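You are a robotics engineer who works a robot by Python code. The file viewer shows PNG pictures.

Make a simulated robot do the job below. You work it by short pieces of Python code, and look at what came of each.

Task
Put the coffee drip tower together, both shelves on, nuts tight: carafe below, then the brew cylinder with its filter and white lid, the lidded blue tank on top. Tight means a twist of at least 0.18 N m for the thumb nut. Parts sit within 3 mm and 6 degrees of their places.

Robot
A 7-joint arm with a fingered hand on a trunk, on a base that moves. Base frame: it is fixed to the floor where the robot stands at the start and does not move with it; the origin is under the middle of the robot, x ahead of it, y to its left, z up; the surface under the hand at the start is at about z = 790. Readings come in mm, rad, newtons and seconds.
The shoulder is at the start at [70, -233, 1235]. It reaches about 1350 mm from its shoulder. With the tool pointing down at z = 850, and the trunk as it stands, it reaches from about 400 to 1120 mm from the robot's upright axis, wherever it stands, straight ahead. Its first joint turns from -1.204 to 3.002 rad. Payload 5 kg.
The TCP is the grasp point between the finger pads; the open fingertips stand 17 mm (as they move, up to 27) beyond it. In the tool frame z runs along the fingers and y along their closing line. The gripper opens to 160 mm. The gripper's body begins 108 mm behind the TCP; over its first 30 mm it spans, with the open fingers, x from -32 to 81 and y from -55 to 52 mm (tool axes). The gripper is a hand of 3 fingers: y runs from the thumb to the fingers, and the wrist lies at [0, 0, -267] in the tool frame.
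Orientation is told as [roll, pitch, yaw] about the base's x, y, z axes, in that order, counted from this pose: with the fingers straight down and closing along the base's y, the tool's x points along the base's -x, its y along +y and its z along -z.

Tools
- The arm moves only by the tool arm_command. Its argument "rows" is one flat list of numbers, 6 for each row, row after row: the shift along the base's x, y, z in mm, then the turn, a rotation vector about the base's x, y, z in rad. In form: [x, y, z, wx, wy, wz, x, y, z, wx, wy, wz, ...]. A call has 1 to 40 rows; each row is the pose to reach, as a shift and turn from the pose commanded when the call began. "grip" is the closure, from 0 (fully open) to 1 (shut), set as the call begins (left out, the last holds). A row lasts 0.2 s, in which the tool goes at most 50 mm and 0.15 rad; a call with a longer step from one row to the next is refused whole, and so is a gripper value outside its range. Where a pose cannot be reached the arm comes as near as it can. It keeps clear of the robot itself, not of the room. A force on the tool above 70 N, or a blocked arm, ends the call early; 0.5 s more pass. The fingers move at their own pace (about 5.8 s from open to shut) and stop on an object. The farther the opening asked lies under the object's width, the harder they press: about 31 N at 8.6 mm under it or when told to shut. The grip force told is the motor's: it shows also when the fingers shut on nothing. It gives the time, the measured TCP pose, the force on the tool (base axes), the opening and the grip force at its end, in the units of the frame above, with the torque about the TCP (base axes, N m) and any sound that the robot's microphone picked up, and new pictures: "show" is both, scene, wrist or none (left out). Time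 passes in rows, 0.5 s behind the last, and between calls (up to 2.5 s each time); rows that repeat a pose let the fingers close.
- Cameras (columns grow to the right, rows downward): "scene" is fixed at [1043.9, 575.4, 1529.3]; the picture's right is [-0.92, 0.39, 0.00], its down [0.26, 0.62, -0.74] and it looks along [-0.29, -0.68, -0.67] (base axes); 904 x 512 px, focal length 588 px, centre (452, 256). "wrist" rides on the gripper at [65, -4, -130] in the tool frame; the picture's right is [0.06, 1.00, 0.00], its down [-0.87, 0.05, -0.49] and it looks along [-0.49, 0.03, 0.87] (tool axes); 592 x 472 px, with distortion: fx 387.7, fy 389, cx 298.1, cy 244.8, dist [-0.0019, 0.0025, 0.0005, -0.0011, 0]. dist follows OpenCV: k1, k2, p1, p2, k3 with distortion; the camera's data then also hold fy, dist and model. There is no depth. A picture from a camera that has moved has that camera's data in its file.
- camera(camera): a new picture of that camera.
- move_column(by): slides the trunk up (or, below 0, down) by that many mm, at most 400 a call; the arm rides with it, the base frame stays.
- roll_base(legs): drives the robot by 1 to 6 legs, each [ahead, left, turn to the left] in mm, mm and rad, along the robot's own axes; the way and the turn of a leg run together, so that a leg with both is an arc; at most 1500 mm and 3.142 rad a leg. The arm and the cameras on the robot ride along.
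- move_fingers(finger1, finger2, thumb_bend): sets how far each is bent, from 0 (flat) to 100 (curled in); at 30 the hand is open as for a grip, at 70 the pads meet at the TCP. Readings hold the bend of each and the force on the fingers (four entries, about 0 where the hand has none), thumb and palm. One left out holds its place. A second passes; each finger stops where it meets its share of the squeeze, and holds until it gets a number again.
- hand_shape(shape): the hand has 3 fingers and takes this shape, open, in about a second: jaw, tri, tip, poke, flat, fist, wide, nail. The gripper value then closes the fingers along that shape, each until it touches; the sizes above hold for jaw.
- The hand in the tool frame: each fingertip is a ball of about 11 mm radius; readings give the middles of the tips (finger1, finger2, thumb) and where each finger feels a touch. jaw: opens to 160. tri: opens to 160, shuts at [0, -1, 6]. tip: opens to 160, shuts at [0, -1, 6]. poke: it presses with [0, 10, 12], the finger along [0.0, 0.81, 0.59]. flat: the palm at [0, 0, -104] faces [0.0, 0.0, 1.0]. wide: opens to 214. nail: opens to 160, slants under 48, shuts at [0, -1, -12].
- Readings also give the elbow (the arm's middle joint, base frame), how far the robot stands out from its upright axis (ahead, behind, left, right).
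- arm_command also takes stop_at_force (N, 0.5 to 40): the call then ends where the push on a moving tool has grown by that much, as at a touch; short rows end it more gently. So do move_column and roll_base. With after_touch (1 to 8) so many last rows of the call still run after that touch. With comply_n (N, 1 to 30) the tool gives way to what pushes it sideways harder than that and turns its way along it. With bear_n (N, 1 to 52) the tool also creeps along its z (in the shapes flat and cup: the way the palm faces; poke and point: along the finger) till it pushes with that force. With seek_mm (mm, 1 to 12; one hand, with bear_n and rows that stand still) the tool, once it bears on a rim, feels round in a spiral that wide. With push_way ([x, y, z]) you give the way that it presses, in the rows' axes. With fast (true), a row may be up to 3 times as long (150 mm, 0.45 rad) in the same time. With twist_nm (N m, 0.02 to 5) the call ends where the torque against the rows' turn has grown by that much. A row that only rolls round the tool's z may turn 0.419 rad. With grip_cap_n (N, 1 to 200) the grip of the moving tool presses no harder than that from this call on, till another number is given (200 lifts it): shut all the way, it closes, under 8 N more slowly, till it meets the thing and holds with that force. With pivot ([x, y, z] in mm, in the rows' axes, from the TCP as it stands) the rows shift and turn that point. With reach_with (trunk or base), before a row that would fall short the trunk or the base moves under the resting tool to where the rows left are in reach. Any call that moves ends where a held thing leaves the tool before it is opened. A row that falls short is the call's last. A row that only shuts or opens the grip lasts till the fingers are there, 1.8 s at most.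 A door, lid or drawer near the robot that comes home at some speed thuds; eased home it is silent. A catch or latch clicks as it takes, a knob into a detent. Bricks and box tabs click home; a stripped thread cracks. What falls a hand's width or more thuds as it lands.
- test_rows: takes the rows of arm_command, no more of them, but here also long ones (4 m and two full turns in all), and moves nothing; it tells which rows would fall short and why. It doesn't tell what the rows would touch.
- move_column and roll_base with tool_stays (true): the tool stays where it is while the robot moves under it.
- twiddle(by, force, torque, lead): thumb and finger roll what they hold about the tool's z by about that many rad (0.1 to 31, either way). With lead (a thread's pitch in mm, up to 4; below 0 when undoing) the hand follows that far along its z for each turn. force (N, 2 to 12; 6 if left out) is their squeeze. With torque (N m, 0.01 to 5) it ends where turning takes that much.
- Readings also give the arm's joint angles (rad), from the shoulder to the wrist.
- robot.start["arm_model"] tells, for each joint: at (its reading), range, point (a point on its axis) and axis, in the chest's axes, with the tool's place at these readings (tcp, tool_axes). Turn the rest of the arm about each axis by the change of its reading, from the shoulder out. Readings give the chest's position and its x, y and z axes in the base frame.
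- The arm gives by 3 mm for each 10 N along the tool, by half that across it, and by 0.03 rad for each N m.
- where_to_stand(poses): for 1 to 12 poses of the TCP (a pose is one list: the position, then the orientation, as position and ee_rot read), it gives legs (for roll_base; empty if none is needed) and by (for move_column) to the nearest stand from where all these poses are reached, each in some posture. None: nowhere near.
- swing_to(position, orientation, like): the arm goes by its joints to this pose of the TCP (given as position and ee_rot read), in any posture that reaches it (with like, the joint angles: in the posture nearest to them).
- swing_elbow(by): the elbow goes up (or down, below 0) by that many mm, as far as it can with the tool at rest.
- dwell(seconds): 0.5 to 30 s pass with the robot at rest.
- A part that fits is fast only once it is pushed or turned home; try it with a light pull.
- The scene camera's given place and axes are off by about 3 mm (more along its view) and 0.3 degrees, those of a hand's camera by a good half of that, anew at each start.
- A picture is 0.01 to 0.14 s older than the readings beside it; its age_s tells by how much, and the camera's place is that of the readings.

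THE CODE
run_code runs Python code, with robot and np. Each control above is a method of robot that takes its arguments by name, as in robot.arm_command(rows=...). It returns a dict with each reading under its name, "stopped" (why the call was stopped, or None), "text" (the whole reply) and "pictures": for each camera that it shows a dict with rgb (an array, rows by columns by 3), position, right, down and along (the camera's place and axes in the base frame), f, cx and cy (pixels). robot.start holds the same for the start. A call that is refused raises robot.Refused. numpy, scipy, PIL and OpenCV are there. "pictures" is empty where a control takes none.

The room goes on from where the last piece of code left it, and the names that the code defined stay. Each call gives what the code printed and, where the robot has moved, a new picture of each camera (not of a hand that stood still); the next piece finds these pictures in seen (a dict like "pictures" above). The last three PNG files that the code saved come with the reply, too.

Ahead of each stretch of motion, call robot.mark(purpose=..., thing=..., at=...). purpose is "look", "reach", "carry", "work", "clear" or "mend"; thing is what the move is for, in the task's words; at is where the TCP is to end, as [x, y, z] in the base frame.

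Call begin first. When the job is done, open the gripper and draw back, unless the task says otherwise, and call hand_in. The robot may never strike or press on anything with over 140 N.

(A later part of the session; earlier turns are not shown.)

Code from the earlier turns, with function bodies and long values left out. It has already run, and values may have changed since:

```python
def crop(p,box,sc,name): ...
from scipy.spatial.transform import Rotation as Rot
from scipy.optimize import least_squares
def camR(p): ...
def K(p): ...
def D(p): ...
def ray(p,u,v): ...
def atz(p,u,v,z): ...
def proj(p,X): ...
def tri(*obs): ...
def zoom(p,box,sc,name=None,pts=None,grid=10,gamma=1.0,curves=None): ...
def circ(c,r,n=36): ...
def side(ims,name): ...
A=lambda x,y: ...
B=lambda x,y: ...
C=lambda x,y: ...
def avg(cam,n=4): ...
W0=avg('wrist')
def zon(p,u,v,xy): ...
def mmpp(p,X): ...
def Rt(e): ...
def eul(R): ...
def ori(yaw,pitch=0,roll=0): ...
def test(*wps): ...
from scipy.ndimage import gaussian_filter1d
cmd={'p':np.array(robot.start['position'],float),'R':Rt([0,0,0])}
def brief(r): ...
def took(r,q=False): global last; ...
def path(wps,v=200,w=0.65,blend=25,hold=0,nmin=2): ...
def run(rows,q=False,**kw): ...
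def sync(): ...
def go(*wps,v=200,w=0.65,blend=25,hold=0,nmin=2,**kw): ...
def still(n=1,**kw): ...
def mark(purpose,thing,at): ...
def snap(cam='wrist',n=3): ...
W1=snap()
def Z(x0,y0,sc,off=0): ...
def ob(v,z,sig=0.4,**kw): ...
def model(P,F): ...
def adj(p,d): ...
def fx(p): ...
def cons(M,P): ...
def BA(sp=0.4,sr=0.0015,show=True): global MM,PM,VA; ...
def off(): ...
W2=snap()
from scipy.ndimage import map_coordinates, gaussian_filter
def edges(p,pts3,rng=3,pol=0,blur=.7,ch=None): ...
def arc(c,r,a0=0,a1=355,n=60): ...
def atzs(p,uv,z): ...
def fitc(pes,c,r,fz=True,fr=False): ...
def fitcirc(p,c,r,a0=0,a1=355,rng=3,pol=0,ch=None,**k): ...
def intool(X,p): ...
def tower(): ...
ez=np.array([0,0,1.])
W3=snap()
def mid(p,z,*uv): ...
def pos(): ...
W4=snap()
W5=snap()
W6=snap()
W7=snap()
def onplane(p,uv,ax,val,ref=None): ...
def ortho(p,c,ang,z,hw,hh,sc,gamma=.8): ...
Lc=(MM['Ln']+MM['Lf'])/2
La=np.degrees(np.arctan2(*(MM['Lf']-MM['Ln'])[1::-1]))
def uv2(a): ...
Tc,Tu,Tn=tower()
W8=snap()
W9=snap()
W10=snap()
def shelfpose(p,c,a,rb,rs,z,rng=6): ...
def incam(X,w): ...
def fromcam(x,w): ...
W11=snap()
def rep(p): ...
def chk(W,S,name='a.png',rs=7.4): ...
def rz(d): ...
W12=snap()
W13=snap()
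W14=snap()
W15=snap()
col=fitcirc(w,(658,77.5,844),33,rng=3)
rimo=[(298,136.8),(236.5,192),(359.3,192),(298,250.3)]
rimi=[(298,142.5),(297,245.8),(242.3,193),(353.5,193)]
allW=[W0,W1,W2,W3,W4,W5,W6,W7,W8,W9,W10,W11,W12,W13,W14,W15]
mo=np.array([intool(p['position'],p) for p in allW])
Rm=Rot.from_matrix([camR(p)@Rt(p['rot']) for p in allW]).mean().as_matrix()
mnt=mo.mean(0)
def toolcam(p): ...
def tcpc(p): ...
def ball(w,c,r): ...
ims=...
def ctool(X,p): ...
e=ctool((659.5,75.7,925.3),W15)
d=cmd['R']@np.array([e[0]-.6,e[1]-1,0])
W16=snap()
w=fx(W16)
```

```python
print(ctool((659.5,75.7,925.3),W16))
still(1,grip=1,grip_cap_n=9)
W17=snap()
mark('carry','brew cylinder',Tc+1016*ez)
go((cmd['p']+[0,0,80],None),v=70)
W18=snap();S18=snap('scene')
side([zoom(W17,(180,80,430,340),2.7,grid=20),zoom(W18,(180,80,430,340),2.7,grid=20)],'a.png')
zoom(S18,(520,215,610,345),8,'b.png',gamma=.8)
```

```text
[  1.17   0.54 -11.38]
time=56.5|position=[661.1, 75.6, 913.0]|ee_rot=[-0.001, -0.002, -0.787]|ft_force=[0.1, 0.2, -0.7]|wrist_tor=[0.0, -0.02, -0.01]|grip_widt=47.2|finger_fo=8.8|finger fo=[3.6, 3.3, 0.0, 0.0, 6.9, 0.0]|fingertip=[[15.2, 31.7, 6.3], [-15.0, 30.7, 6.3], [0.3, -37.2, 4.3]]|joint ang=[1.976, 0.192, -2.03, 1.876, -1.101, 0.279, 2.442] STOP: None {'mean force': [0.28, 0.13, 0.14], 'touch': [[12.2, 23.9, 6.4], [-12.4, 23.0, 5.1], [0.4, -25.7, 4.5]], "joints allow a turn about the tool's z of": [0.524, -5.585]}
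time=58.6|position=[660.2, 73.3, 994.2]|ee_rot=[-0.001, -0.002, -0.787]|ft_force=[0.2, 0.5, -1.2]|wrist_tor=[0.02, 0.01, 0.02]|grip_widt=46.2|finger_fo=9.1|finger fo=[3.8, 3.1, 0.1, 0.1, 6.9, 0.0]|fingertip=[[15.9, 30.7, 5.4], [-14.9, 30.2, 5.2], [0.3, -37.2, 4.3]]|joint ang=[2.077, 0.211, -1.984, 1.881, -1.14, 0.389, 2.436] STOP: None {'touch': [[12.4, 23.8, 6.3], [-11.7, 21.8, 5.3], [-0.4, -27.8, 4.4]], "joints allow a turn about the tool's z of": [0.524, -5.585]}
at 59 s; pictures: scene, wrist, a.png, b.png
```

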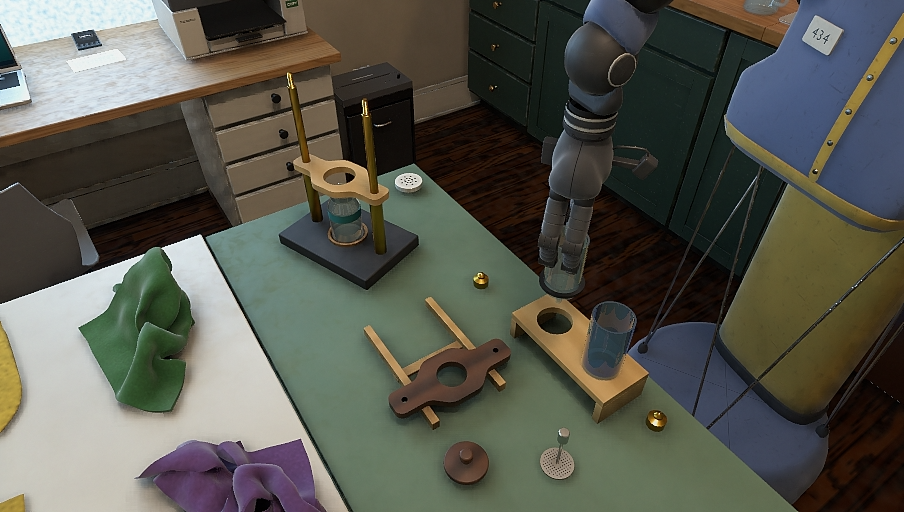

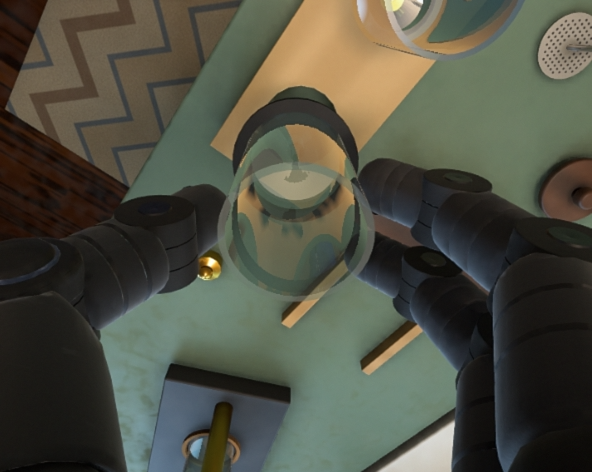

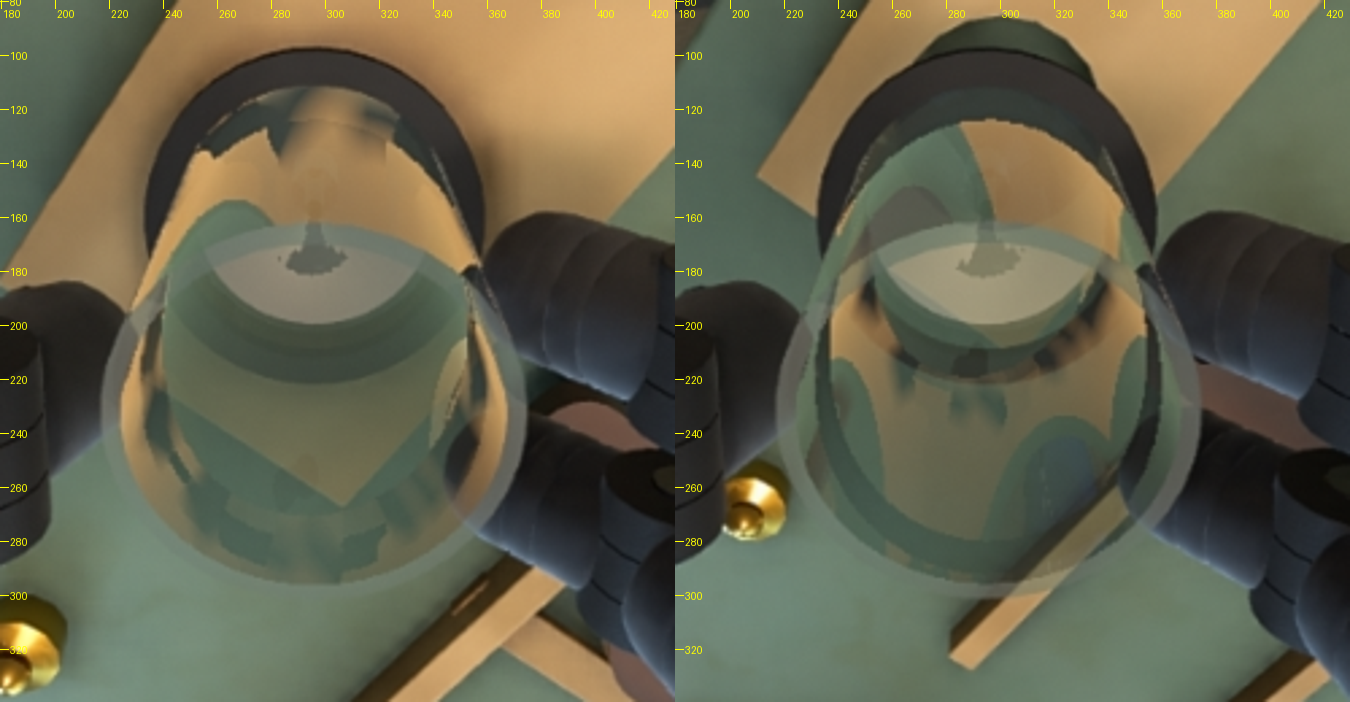

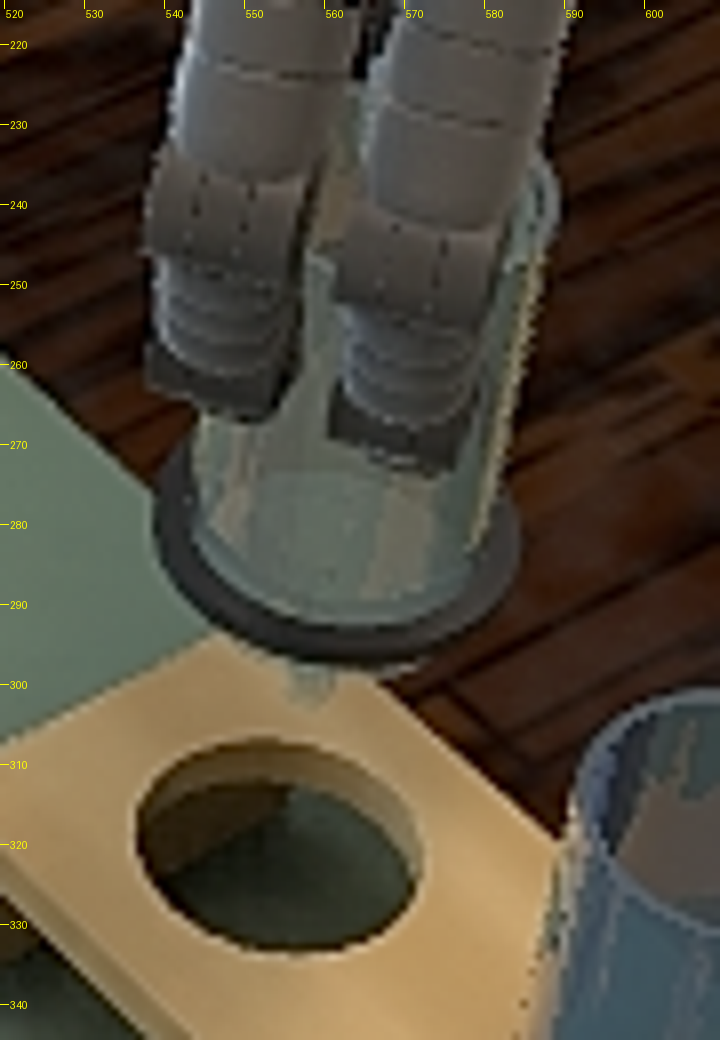

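```python
def rimfit(p,c,r,rng=2): return fitcirc(fx(p),c,r,rng=rng)
w=fx(W17);col=fitcirc(w,(659,75,844),33,60,220,rng=3,pol=1,ch=(1,0,0));print(col);colT=ctool(col[0],W17);print(colT)
w=fx(W16);col=fitcirc(w,(659,75,844),33,60,220,rng=3,pol=1,ch=(1,0,0));print(col,ctool(col[0],W16))
cT=np.array([1.0,-0.7,0])
Rc=ori(-45);tg=np.array([892.8,-280.4,0])-Rc@cT
go(((680,0,1060),Rc),((722,-170,1088),Rc),((748,-300,1088),Rc),(tg-95*Tn+1088*ez,Rc),(tg+1085*ez,Rc),(tg+1040*ez,Rc),v=150,blend=14,hold=2)
W19=snap();S19=snap('scene');print(tcpc(W19))
side([zoom(W19,(180,60,430,340),3,grid=20),zoom(S19,(300,110,380,215),8,gamma=.8)],'a.png')
```

```text
(array([658.01,  75.52, 844.  ]), np.float64(32.87), 0.07)
[ 2.23 -0.6  69.91]
(array([658.6,  76.3, 844. ]), np.float64(32.85), 0.08) [ 2.39  0.45 69.92]
time=63.6|position=[895.2, -277.9, 1039.3]|ee_rot=[-0.001, -0.002, -0.787]|ft_force=[-0.3, 0.3, -1.7]|wrist_tor=[0.03, 0.0, 0.02]|grip_widt=46.2|finger_fo=8.5|finger fo=[3.6, 3.1, 0.1, 0.0, 6.9, 0.0]|fingertip=[[15.9, 30.7, 5.4], [-14.9, 30.2, 5.2], [0.3, -37.2, 4.3]]|joint ang=[2.114, 0.476, -2.274, 1.386, -1.244, 0.548, 1.613] STOP: None {'mean force': [0.34, 0.19, -1.03], 'touch': [[12.0, 23.9, 5.9], [-12.0, 21.9, 5.8], [0.3, -27.3, 3.7]], "joints allow a turn about the tool's z of": [1.396, -4.712]}
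[ 894.45 -280.13 1039.76]
at 64 s; pictures: scene, wrist, a.png
```

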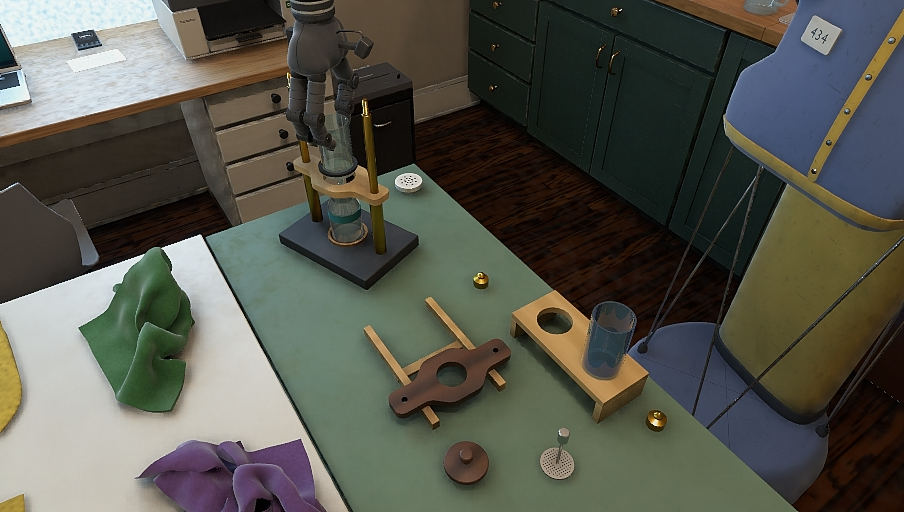

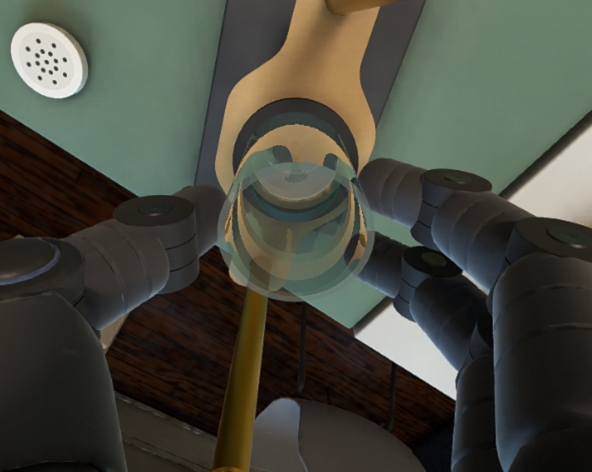

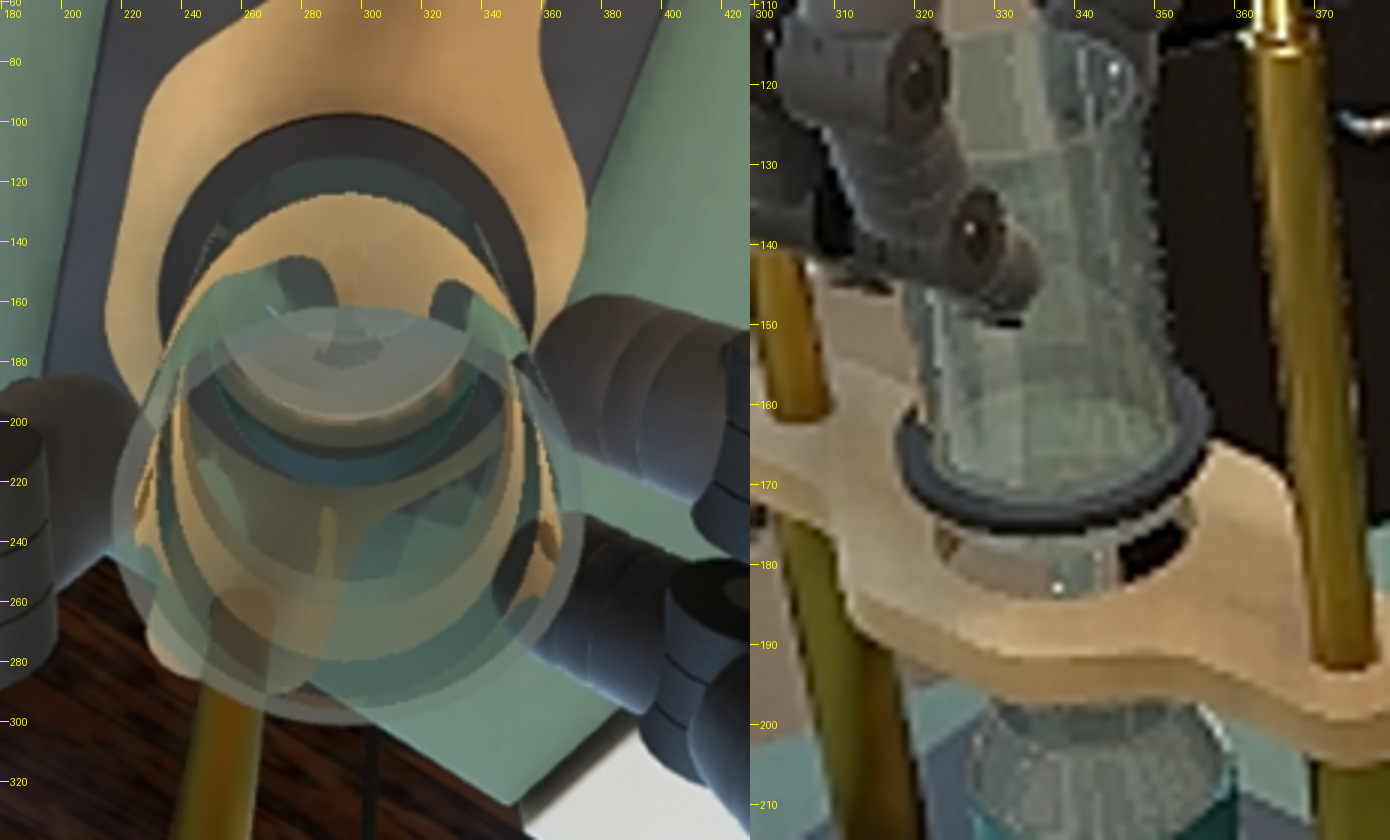

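```python
def edges_n(p,X,Nn,rng,pol=0,ch=None,blur=.7):
    s=np.arange(-rng,rng+.001,.05);Q=X[:,None,:]+s[None,:,None]*Nn[:,None,:]
    q=proj(p,Q.reshape(-1,3)).reshape(len(X),len(s),2);img=gaussian_filter(p['rgb'].astype(float),(blur,blur,0))
    pr=np.stack([map_coordinates(img[...,c],[q[...,1],q[...,0]],order=3,mode='nearest') for c in range(3)],-1);g=np.gradient(pr,axis=1)
    m=np.linalg.norm(g,axis=2) if pol==0 else pol*(g@np.array(ch));i=m.argmax(1);k=np.arange(len(X));e=q[k,i]
    ok=(i>0)&(i<len(s)-1)&(e[:,0]>2)&(e[:,1]>2)&(e[:,0]<img.shape[1]-3)&(e[:,1]<img.shape[0]-3)
    return s[i],ok
poly=np.array([(-10,43),(26,43),(50,20),(100,20),(100,-10)],float);t=np.r_[0,np.cumsum(np.linalg.norm(np.diff(poly,axis=0),axis=1))];ts=np.arange(0,t[-1],1.)
q=gaussian_filter1d(np.c_[np.interp(ts,t,poly[:,0]),np.interp(ts,t,poly[:,1])],4.5,axis=0)[10:-10]
def nrm(q):
    g=np.gradient(q,axis=0);n=np.c_[-g[:,1],g[:,0]];return n/np.linalg.norm(n,axis=1)[:,None]
A8=shelfpose(W8,Lc,La,27.5,7.3,PM['zsh']);u8=A8[1][0]-A8[0][0];u8/=np.linalg.norm(u8);n8=np.cross(ez,u8)
n=nrm(q);s,ok=edges_n(fx(W8),A8[0][0]+np.outer(q[:,0],u8)-np.outer(q[:,1],n8),np.outer(n[:,0],u8)-np.outer(n[:,1],n8),2,-1,(1,-.5,0))
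from scipy.ndimage import median_filter
s=gaussian_filter1d(median_filter(np.interp(np.arange(len(s)),np.where(ok)[0],s[ok]),7),1.5);q=q+n*s[:,None];n=nrm(q);print(q[::12])
OUT=np.concatenate([q*m for m in([1,1],[1,-1],[-1,1],[-1,-1])]);OUTN=np.concatenate([n*m for m in([1,1],[1,-1],[-1,1],[-1,-1])])
def fitshelf(w,c,a,sel,rng=3,pol=-1,ch=(1,0,0),fz=False):
    c=np.array(c,float)
    for rg in(rng,1.2):
        u,n=uv2(a);B=np.array([u,n]);O=OUT[sel];N=OUTN[sel];s,ok=edges_n(w,c+O@B,N@B,rg,pol,ch)
        J=np.c_[N,N[:,1]*O[:,0]-N[:,0]*O[:,1],(N*O).sum(1)*(0 if fz else 1)][ok]
        r=least_squares(lambda x:J@x-s[ok],np.zeros(4),loss='cauchy',f_scale=.2);x=r.x
        c=c+x[:2]@B;a+=np.degrees(x[2]);c=w['position']+(c-w['position'])/(1+x[3])
    return c,a,np.median(np.abs(r.fun))
def shelfcurve(c,a): u,n=uv2(a);return (c+OUT@np.array([u,n]))[::4]
w=fx(W19);sh=fitshelf(w,(892.8,-280.4,944.5),PM['yaw'],(OUT[:,0]<5)&(OUT[:,0]>-68)|((OUT[:,1]<0)&(OUT[:,0]>0)&(OUT[:,0]<30)));print(sh)
zc=tcpc(W19)[2]-69.9
col=fitcirc(w,(892,-280,zc),32.87,50,220,rng=3,pol=1,ch=(1,0,0));print(col,ctool(col[0],W19))
sv=fx(S19)
side([zoom(w,(180,0,430,300),3,grid=20,curves=[shelfcurve(*sh[:2]),circ(*col[:2])]),zoom(sv,(300,130,380,215),8,gamma=.8,curves=[circ(sh[0],27.7),circ(*col[:2])])],'a.png')
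```

```text
[[  0.03  43.19]
 [ 12.    43.14]
 [ 23.59  41.77]
 [ 33.05  35.9 ]
 [ 41.88  27.78]
 [ 51.22  21.18]
 [ 62.76  20.15]
 [ 74.76  20.04]
 [ 86.76  19.98]
 [ 96.52  17.21]
 [100.02   9.23]]
(array([ 892.71, -281.47,  946.29]), np.float64(-58.13710783642439), np.float64(0.04447766718760116))
(array([ 892.23, -279.53,  969.86]), np.float64(32.86), 0.17) [ 2.06 -1.1  69.9 ]
at 64 s; pictures: a.png
```

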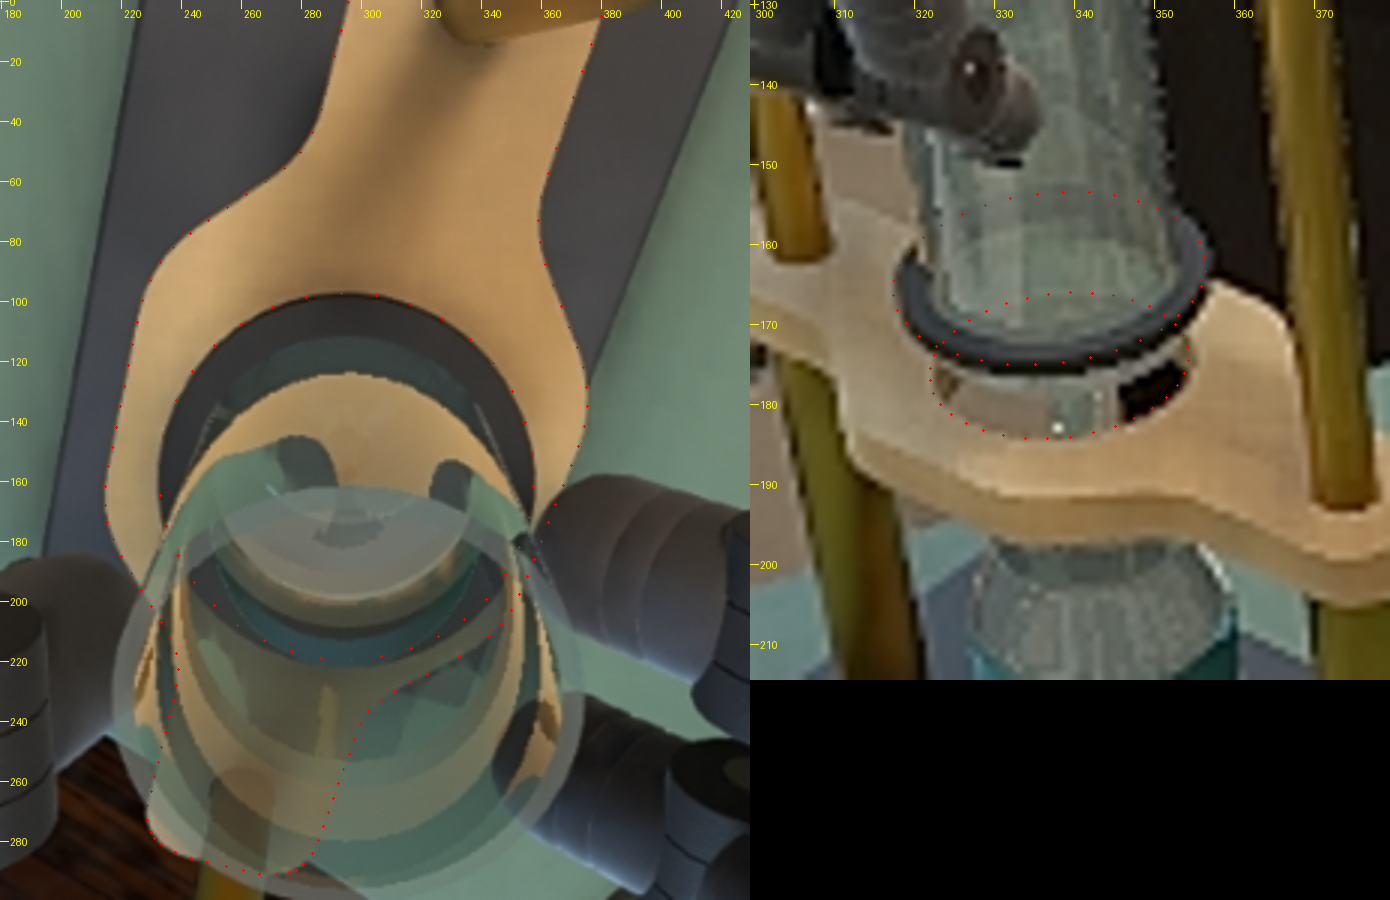

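```python
p=cmd['p']+[0.25,-1.7,0]
go((p-3*ez,None),(p-26*ez,None),v=14,blend=1,hold=1,stop_at_force=3.5)
W20=snap();S20=snap('scene');print(tcpc(W20))
w=fx(W20);sel=(OUT[:,0]<5)&(OUT[:,0]>-62)|((OUT[:,1]<0)&(OUT[:,0]>0)&(OUT[:,0]<15));sh=fitshelf(w,(892.8,-280.8,945.5),PM['yaw'],sel);print(sh)
col=fitcirc(w,(892.7,-281,tcpc(W20)[2]-71),32.87,50,220,rng=3,pol=1,ch=(1,0,0));print(col,ctool(col[0],W20))
zoom(fx(S20),(300,130,380,215),8,'a.png',gamma=.8)
```

```text
time=66.5|position=[895.2, -282.7, 1019.4]|ee_rot=[-0.001, -0.002, -0.787]|ft_force=[-0.2, 0.4, 0.9]|wrist_tor=[0.05, -0.02, 0.03]|grip_widt=46.2|finger_fo=8.6|finger fo=[4.3, 3.3, 0.1, 0.0, 7.2, 0.0]|fingertip=[[15.9, 30.7, 5.4], [-14.9, 30.2, 5.2], [0.3, -37.2, 4.3]]|joint ang=[2.094, 0.483, -2.283, 1.395, -1.216, 0.529, 1.625] STOP: stopped in row 12: the force on the tool changed by as much as was asked; the commanded pose now lies on the row's line, as far along as the tool got {'touch': [[12.1, 24.4, 5.9], [-11.7, 22.4, 5.6], [0.2, -27.4, 4.0]], "joints allow a turn about the tool's z of": [1.396, -4.712], 'stopped in row 12': "the force on the tool changed by as much as was asked; the commanded pose now lies on the row's line, as far along as the tool got"}
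[ 894.49 -283.19 1018.13]
(array([ 892.96, -281.34,  945.53]), np.float64(-58.121740064687515), np.float64(0.05159019169614068))
(array([ 892.73, -282.45,  947.13]), np.float64(33.09), 0.13) [ 1.91 -0.73 71.  ]
at 66 s; pictures: scene, wrist, a.png
```

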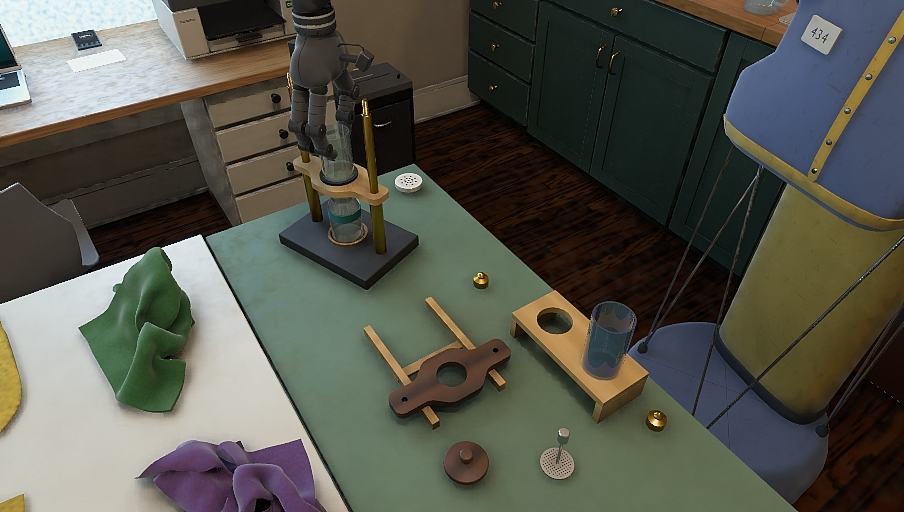

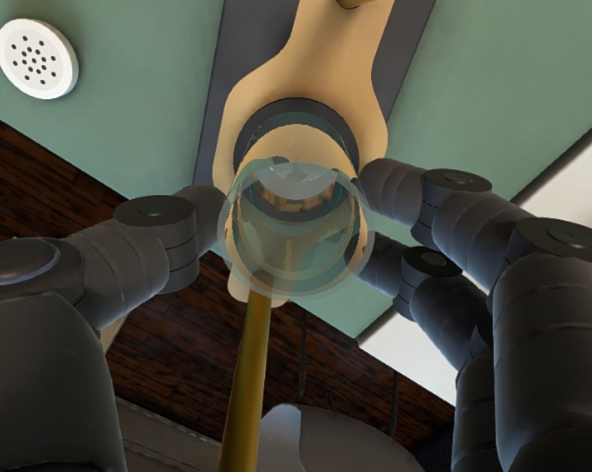

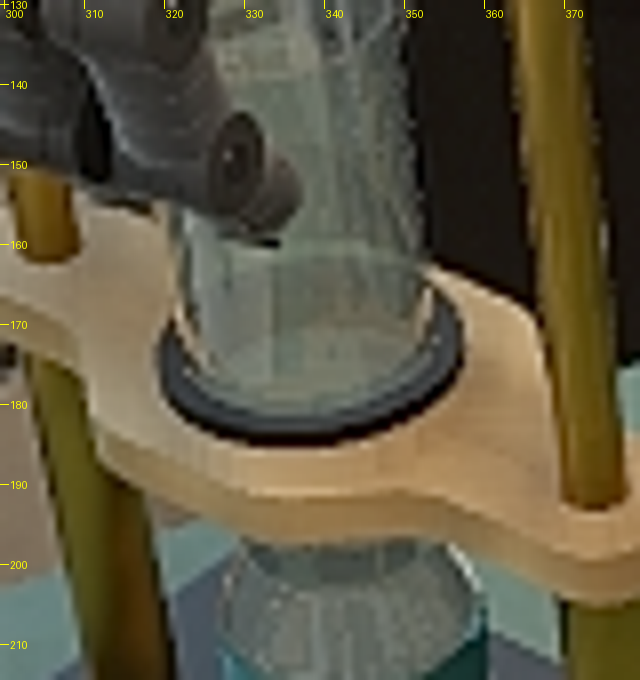

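```python
mark('clear','brew cylinder',Tc-140*Tn+1070*ez)
took(robot.hand_shape(shape='tip'))
W21=snap()
side([zoom(W18,(525,0,592,90),8),zoom(W18,(525,150,592,230),8)],'a.png')
print(fitcirc(VA['S0'],(760,265,792),22.8,rng=3,pol=-1,ch=(1,0,0)))
print(fitcirc(fx(W18),(760,265,792),22.8,110,340,rng=5,pol=-1,ch=(1,0,0)))
print(zon(VA['S0'],563.4,431.8,(760,265)))
```

```text
time=67.4|position=[895.1, -282.9, 1019.1]|ee_rot=[-0.001, -0.002, -0.787]|ft_force=[0.7, 0.8, 0.6]|wrist_tor=[0.01, -0.01, -0.01]|grip_widt=158.6|finger_fo=0.1|finger fo=[0.0, 0.0, 0.0, 0.1, 0.1, 0.0]|fingertip=[[15.3, 86.7, 6.6], [-15.1, 84.5, 7.9], [0.5, -88.3, 5.9]]|joint ang=[2.094, 0.483, -2.283, 1.395, -1.218, 0.529, 1.625] STOP: None {}
(array([758.24, 264.14, 792.  ]), np.float64(22.57), 0.08)
(array([759.37, 264.46, 792.  ]), np.float64(22.58), 0.08)
[759.98 265.02 870.9 ]
at 67 s; pictures: scene, wrist, a.png
```

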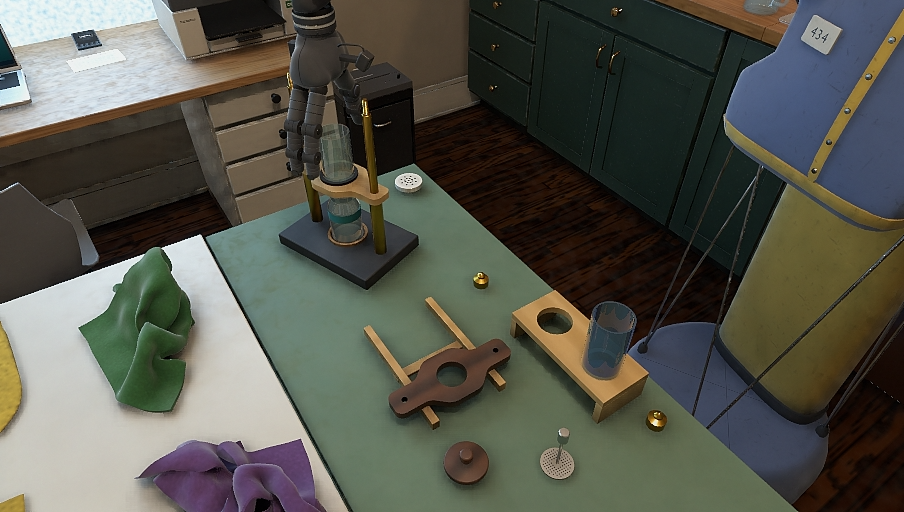

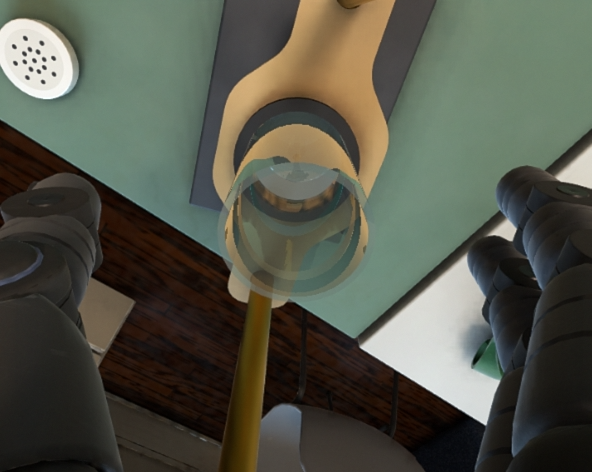

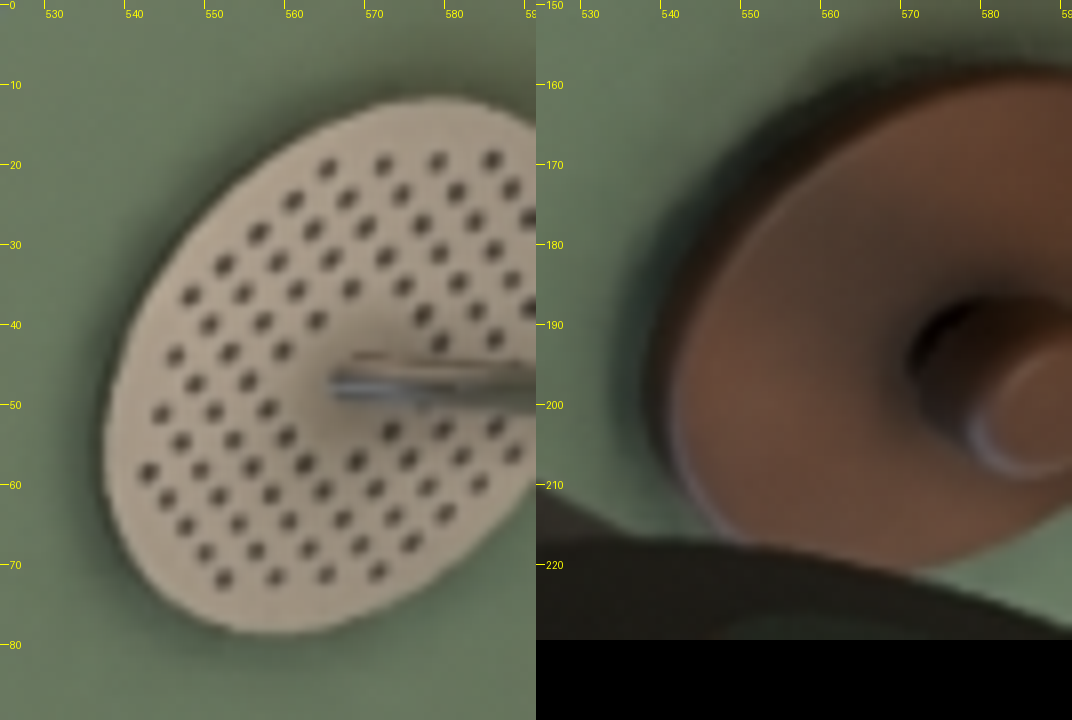

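```python
fl=np.array([758.8,264.3,869.5])
mark('reach','filter',fl)
go((cmd['p']+[2,4,135],None),((858,-120,1152),ori(-40)),(fl+[8,-30,120],ori(-35)),(fl+[0,0,32],ori(-35)),v=210,blend=22,hold=2,grip=0.77)
W22=snap();S22=snap('scene');print(tcpc(W22))
side([zoom(W22,(180,60,430,340),3,grid=20,gamma=.8),zoom(S22,(520,370,610,490),7,gamma=.8)],'a.png')
```

```text
time=72.3|position=[760.2, 266.4, 901.9]|ee_rot=[0.0, -0.002, -0.611]|ft_force=[0.4, -0.6, -1.1]|wrist_tor=[0.01, 0.0, 0.02]|grip_widt=36.9|finger_fo=0.1|finger fo=[0.1, 0.0, 0.0, 0.0, 0.0, 0.1]|fingertip=[[15.6, 29.1, 6.2], [-14.6, 27.9, 6.1], [0.1, -29.3, 5.4]]|joint ang=[1.89, -0.164, -2.039, 1.319, -1.138, 0.436, 2.115] STOP: None {'mean force': [0.25, -0.15, -0.27], "joints allow a turn about the tool's z of": [0.873, -2.443]}
[760.11 264.51 902.1 ]
at 72 s; pictures: scene, wrist, a.png
```

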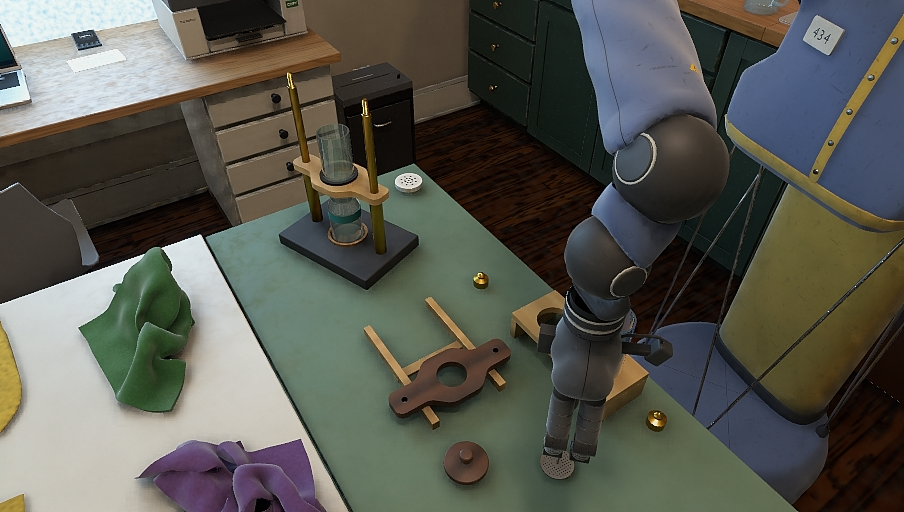

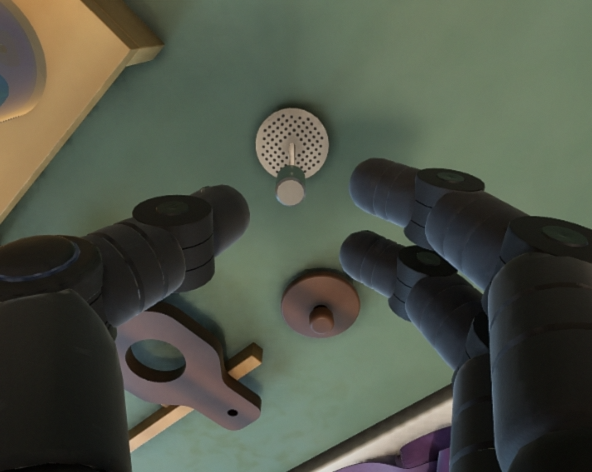

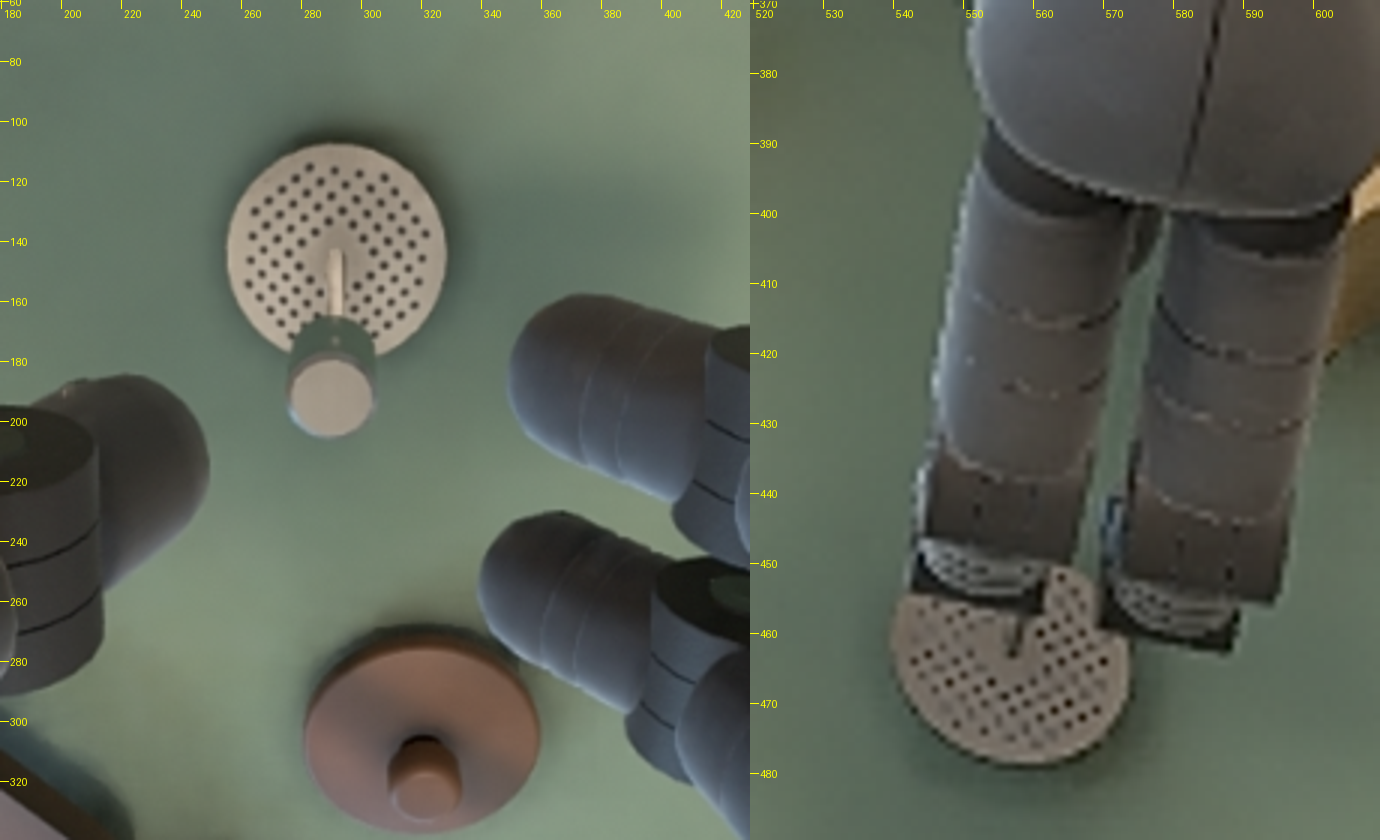

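```python
w=fx(W22);dk=fitcirc(w,(759,264,792),22.6,30,260,rng=5,pol=-1,ch=(1,0,0));print(dk)
kt=zon(w,289.9,191.8,dk[0]);print(kt,tri((w,289.9,191.8),(VA['S0'],563.4,431.8)),zon(w,290,164,dk[0]+cmd['R']@[6.5,0,0]))
kt=atz(w,289.9,191.8,869);e=ctool(kt,W22);print(e)
d=cmd['R']@(e-[8.6,0.5,1.5]);print(d)
go((cmd['p']+d*[1,1,.45],None),(cmd['p']+d,None),v=35,blend=3,hold=1,grip=0.87)
W23=snap();zoom(W23,(200,110,400,310),5,'a.png',gamma=.7,grid=20)
```

```text
(array([758.58, 261.78, 792.  ]), np.float64(22.64), 0.09)
[758.51 261.68 867.38] (array([758.37, 262.32, 866.88]), [0.8, 0.8]) [752.87 264.95 847.77]
[ 0.49 -3.27 33.1 ]
[  4.48  -7.74 -31.6 ]
time=74.2|position=[763.5, 256.6, 868.8]|ee_rot=[0.0, -0.002, -0.611]|ft_force=[-0.5, -0.3, -0.4]|wrist_tor=[-0.02, -0.01, 0.02]|grip_widt=21.3|finger_fo=0.1|finger fo=[0.0, 0.0, 0.1, 0.0, 0.1, 0.0]|fingertip=[[15.0, 21.2, 6.5], [-15.3, 19.7, 6.3], [0.0, -22.8, 5.0]]|joint ang=[1.859, -0.159, -2.068, 1.325, -1.107, 0.41, 2.119] STOP: None {"joints allow a turn about the tool's z of": [1.047, -2.443]}
at 74 s; pictures: scene, wrist, a.png
```

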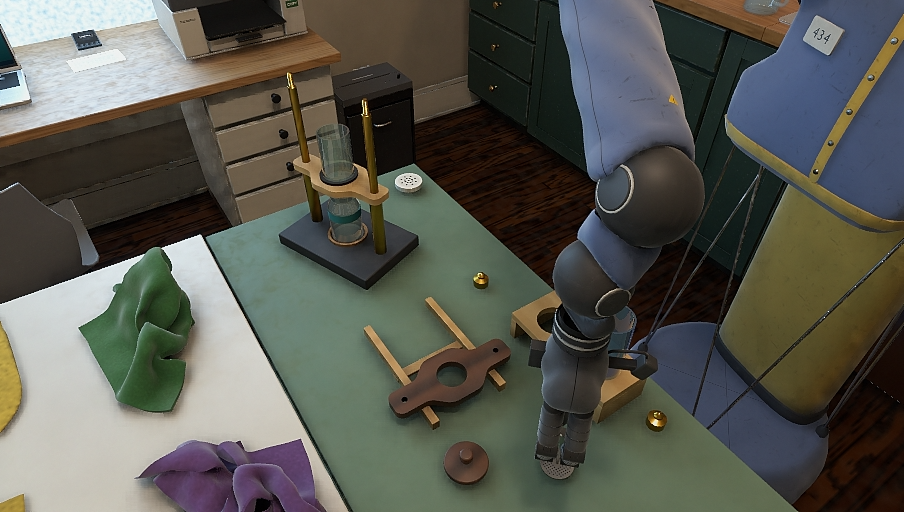

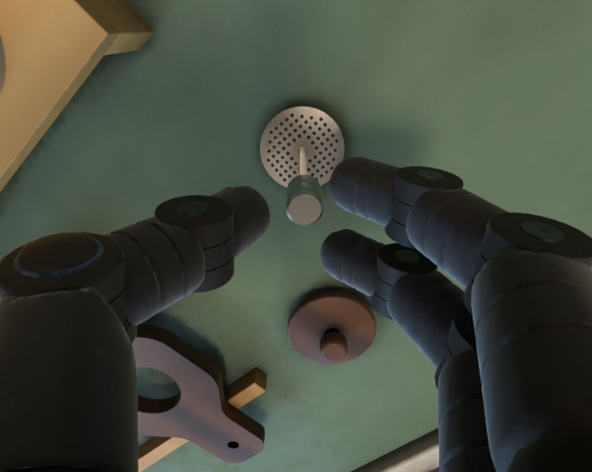

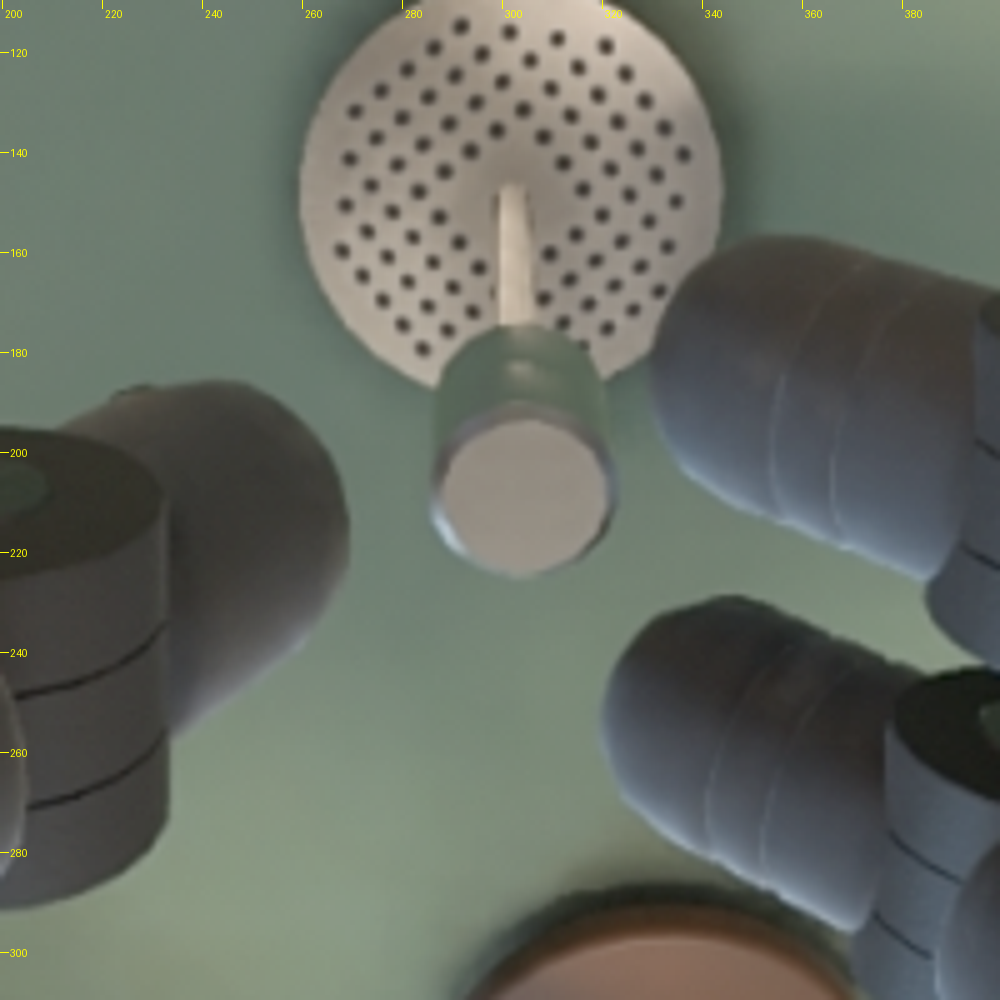

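```python
w=fx(W23);dk=fitcirc(w,(759,262,792),22.6,60,240,rng=4,pol=-1,ch=(1,0,0));kt=zon(w,304.2,207.7,dk[0]);print(dk,kt,ctool(kt,W23))
go((cmd['p']+cmd['R']@[0,1.3,0.5],None),v=10,hold=4,grip=1,grip_cap_n=4)
W24=snap();zoom(W24,(200,90,400,310),4.5,'a.png',gamma=.7,grid=20)
```

```text
(array([758.79, 262.45, 792.  ]), np.float64(22.63), 0.09) [758.78 262.43 867.35] [7.25 2.09 1.39]
time=77.1|position=[762.9, 259.0, 866.2]|ee_rot=[0.002, -0.002, -0.611]|ft_force=[0.2, -0.3, 2.3]|wrist_tor=[-0.02, 0.05, -0.01]|grip_widt=4.2|finger_fo=4.1|finger fo=[2.9, 0.0, 0.0, 0.1, 3.5, 0.0]|fingertip=[[15.4, 16.2, 7.1], [-15.6, 9.4, 4.3], [0.3, -13.0, 5.3]]|joint ang=[1.857, -0.162, -2.068, 1.319, -1.107, 0.41, 2.117] STOP: None {'mean force': [0.19, -0.51, 1.17], 'touch': [[9.7, 8.6, 6.2], None, [3.4, -3.4, 5.5]], "joints allow a turn about the tool's z of": [1.047, -2.443]}
at 77 s; pictures: scene, wrist, a.png
```

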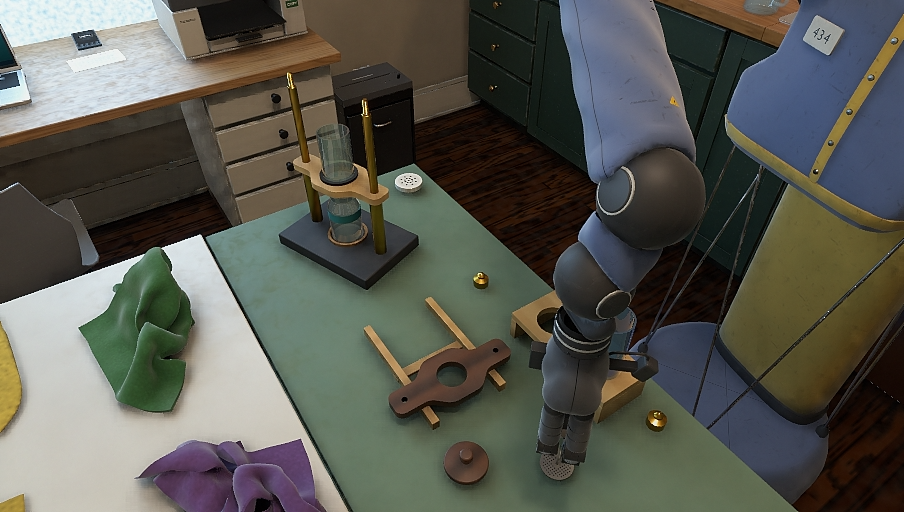

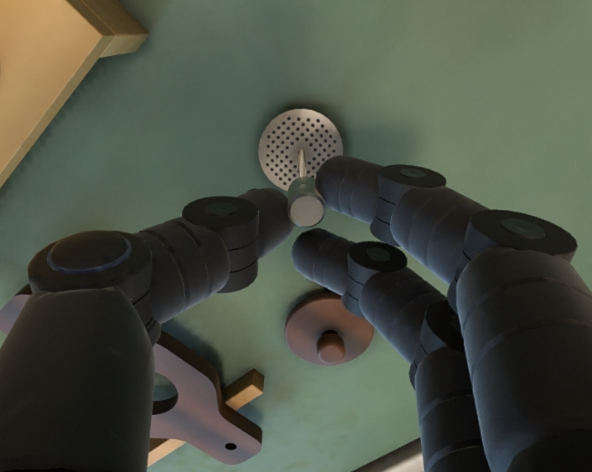

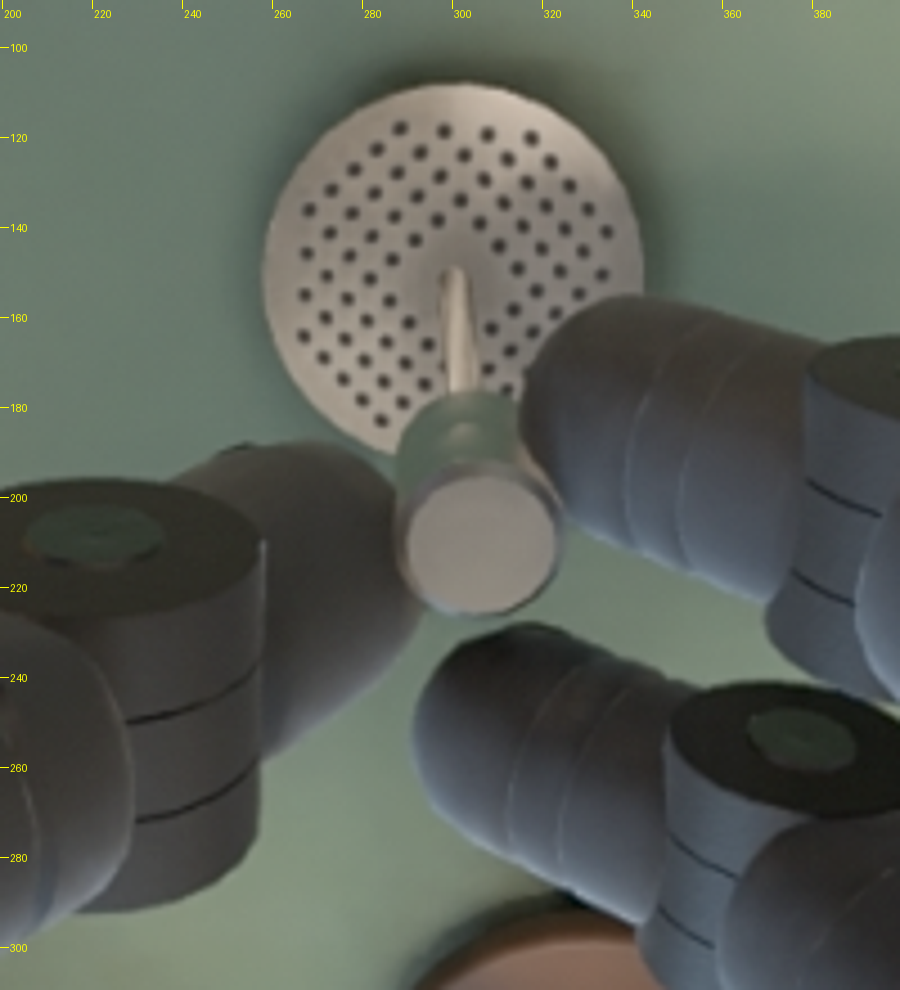

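```python
mark('carry','filter',Tc+1046*ez)
go((cmd['p']+[0,0,30],None),(cmd['p']+[0,-25,100],None),v=100,blend=8)
W25=snap();side([zoom(W24,(230,90,380,270),4.5,gamma=.7,grid=20),zoom(W25,(230,90,380,270),4.5,gamma=.7,grid=20)],'a.png')
```

```text
time=79.0|position=[763.6, 231.7, 967.3]|ee_rot=[0.004, -0.001, -0.612]|ft_force=[0.5, 1.0, -0.1]|wrist_tor=[0.02, 0.0, -0.02]|grip_widt=3.9|finger_fo=3.8|finger fo=[3.1, 0.1, 0.0, 0.1, 3.2, 0.1]|fingertip=[[15.4, 16.2, 7.1], [-15.6, 9.4, 4.3], [0.3, -13.0, 5.3]]|joint ang=[1.977, -0.099, -2.016, 1.384, -1.162, 0.492, 2.105] STOP: None {'touch': [[10.5, 8.9, 6.0], None, [3.5, -4.5, 5.0]], "joints allow a turn about the tool's z of": [0.873, -2.967]}
at 79 s; pictures: scene, wrist, a.png
```

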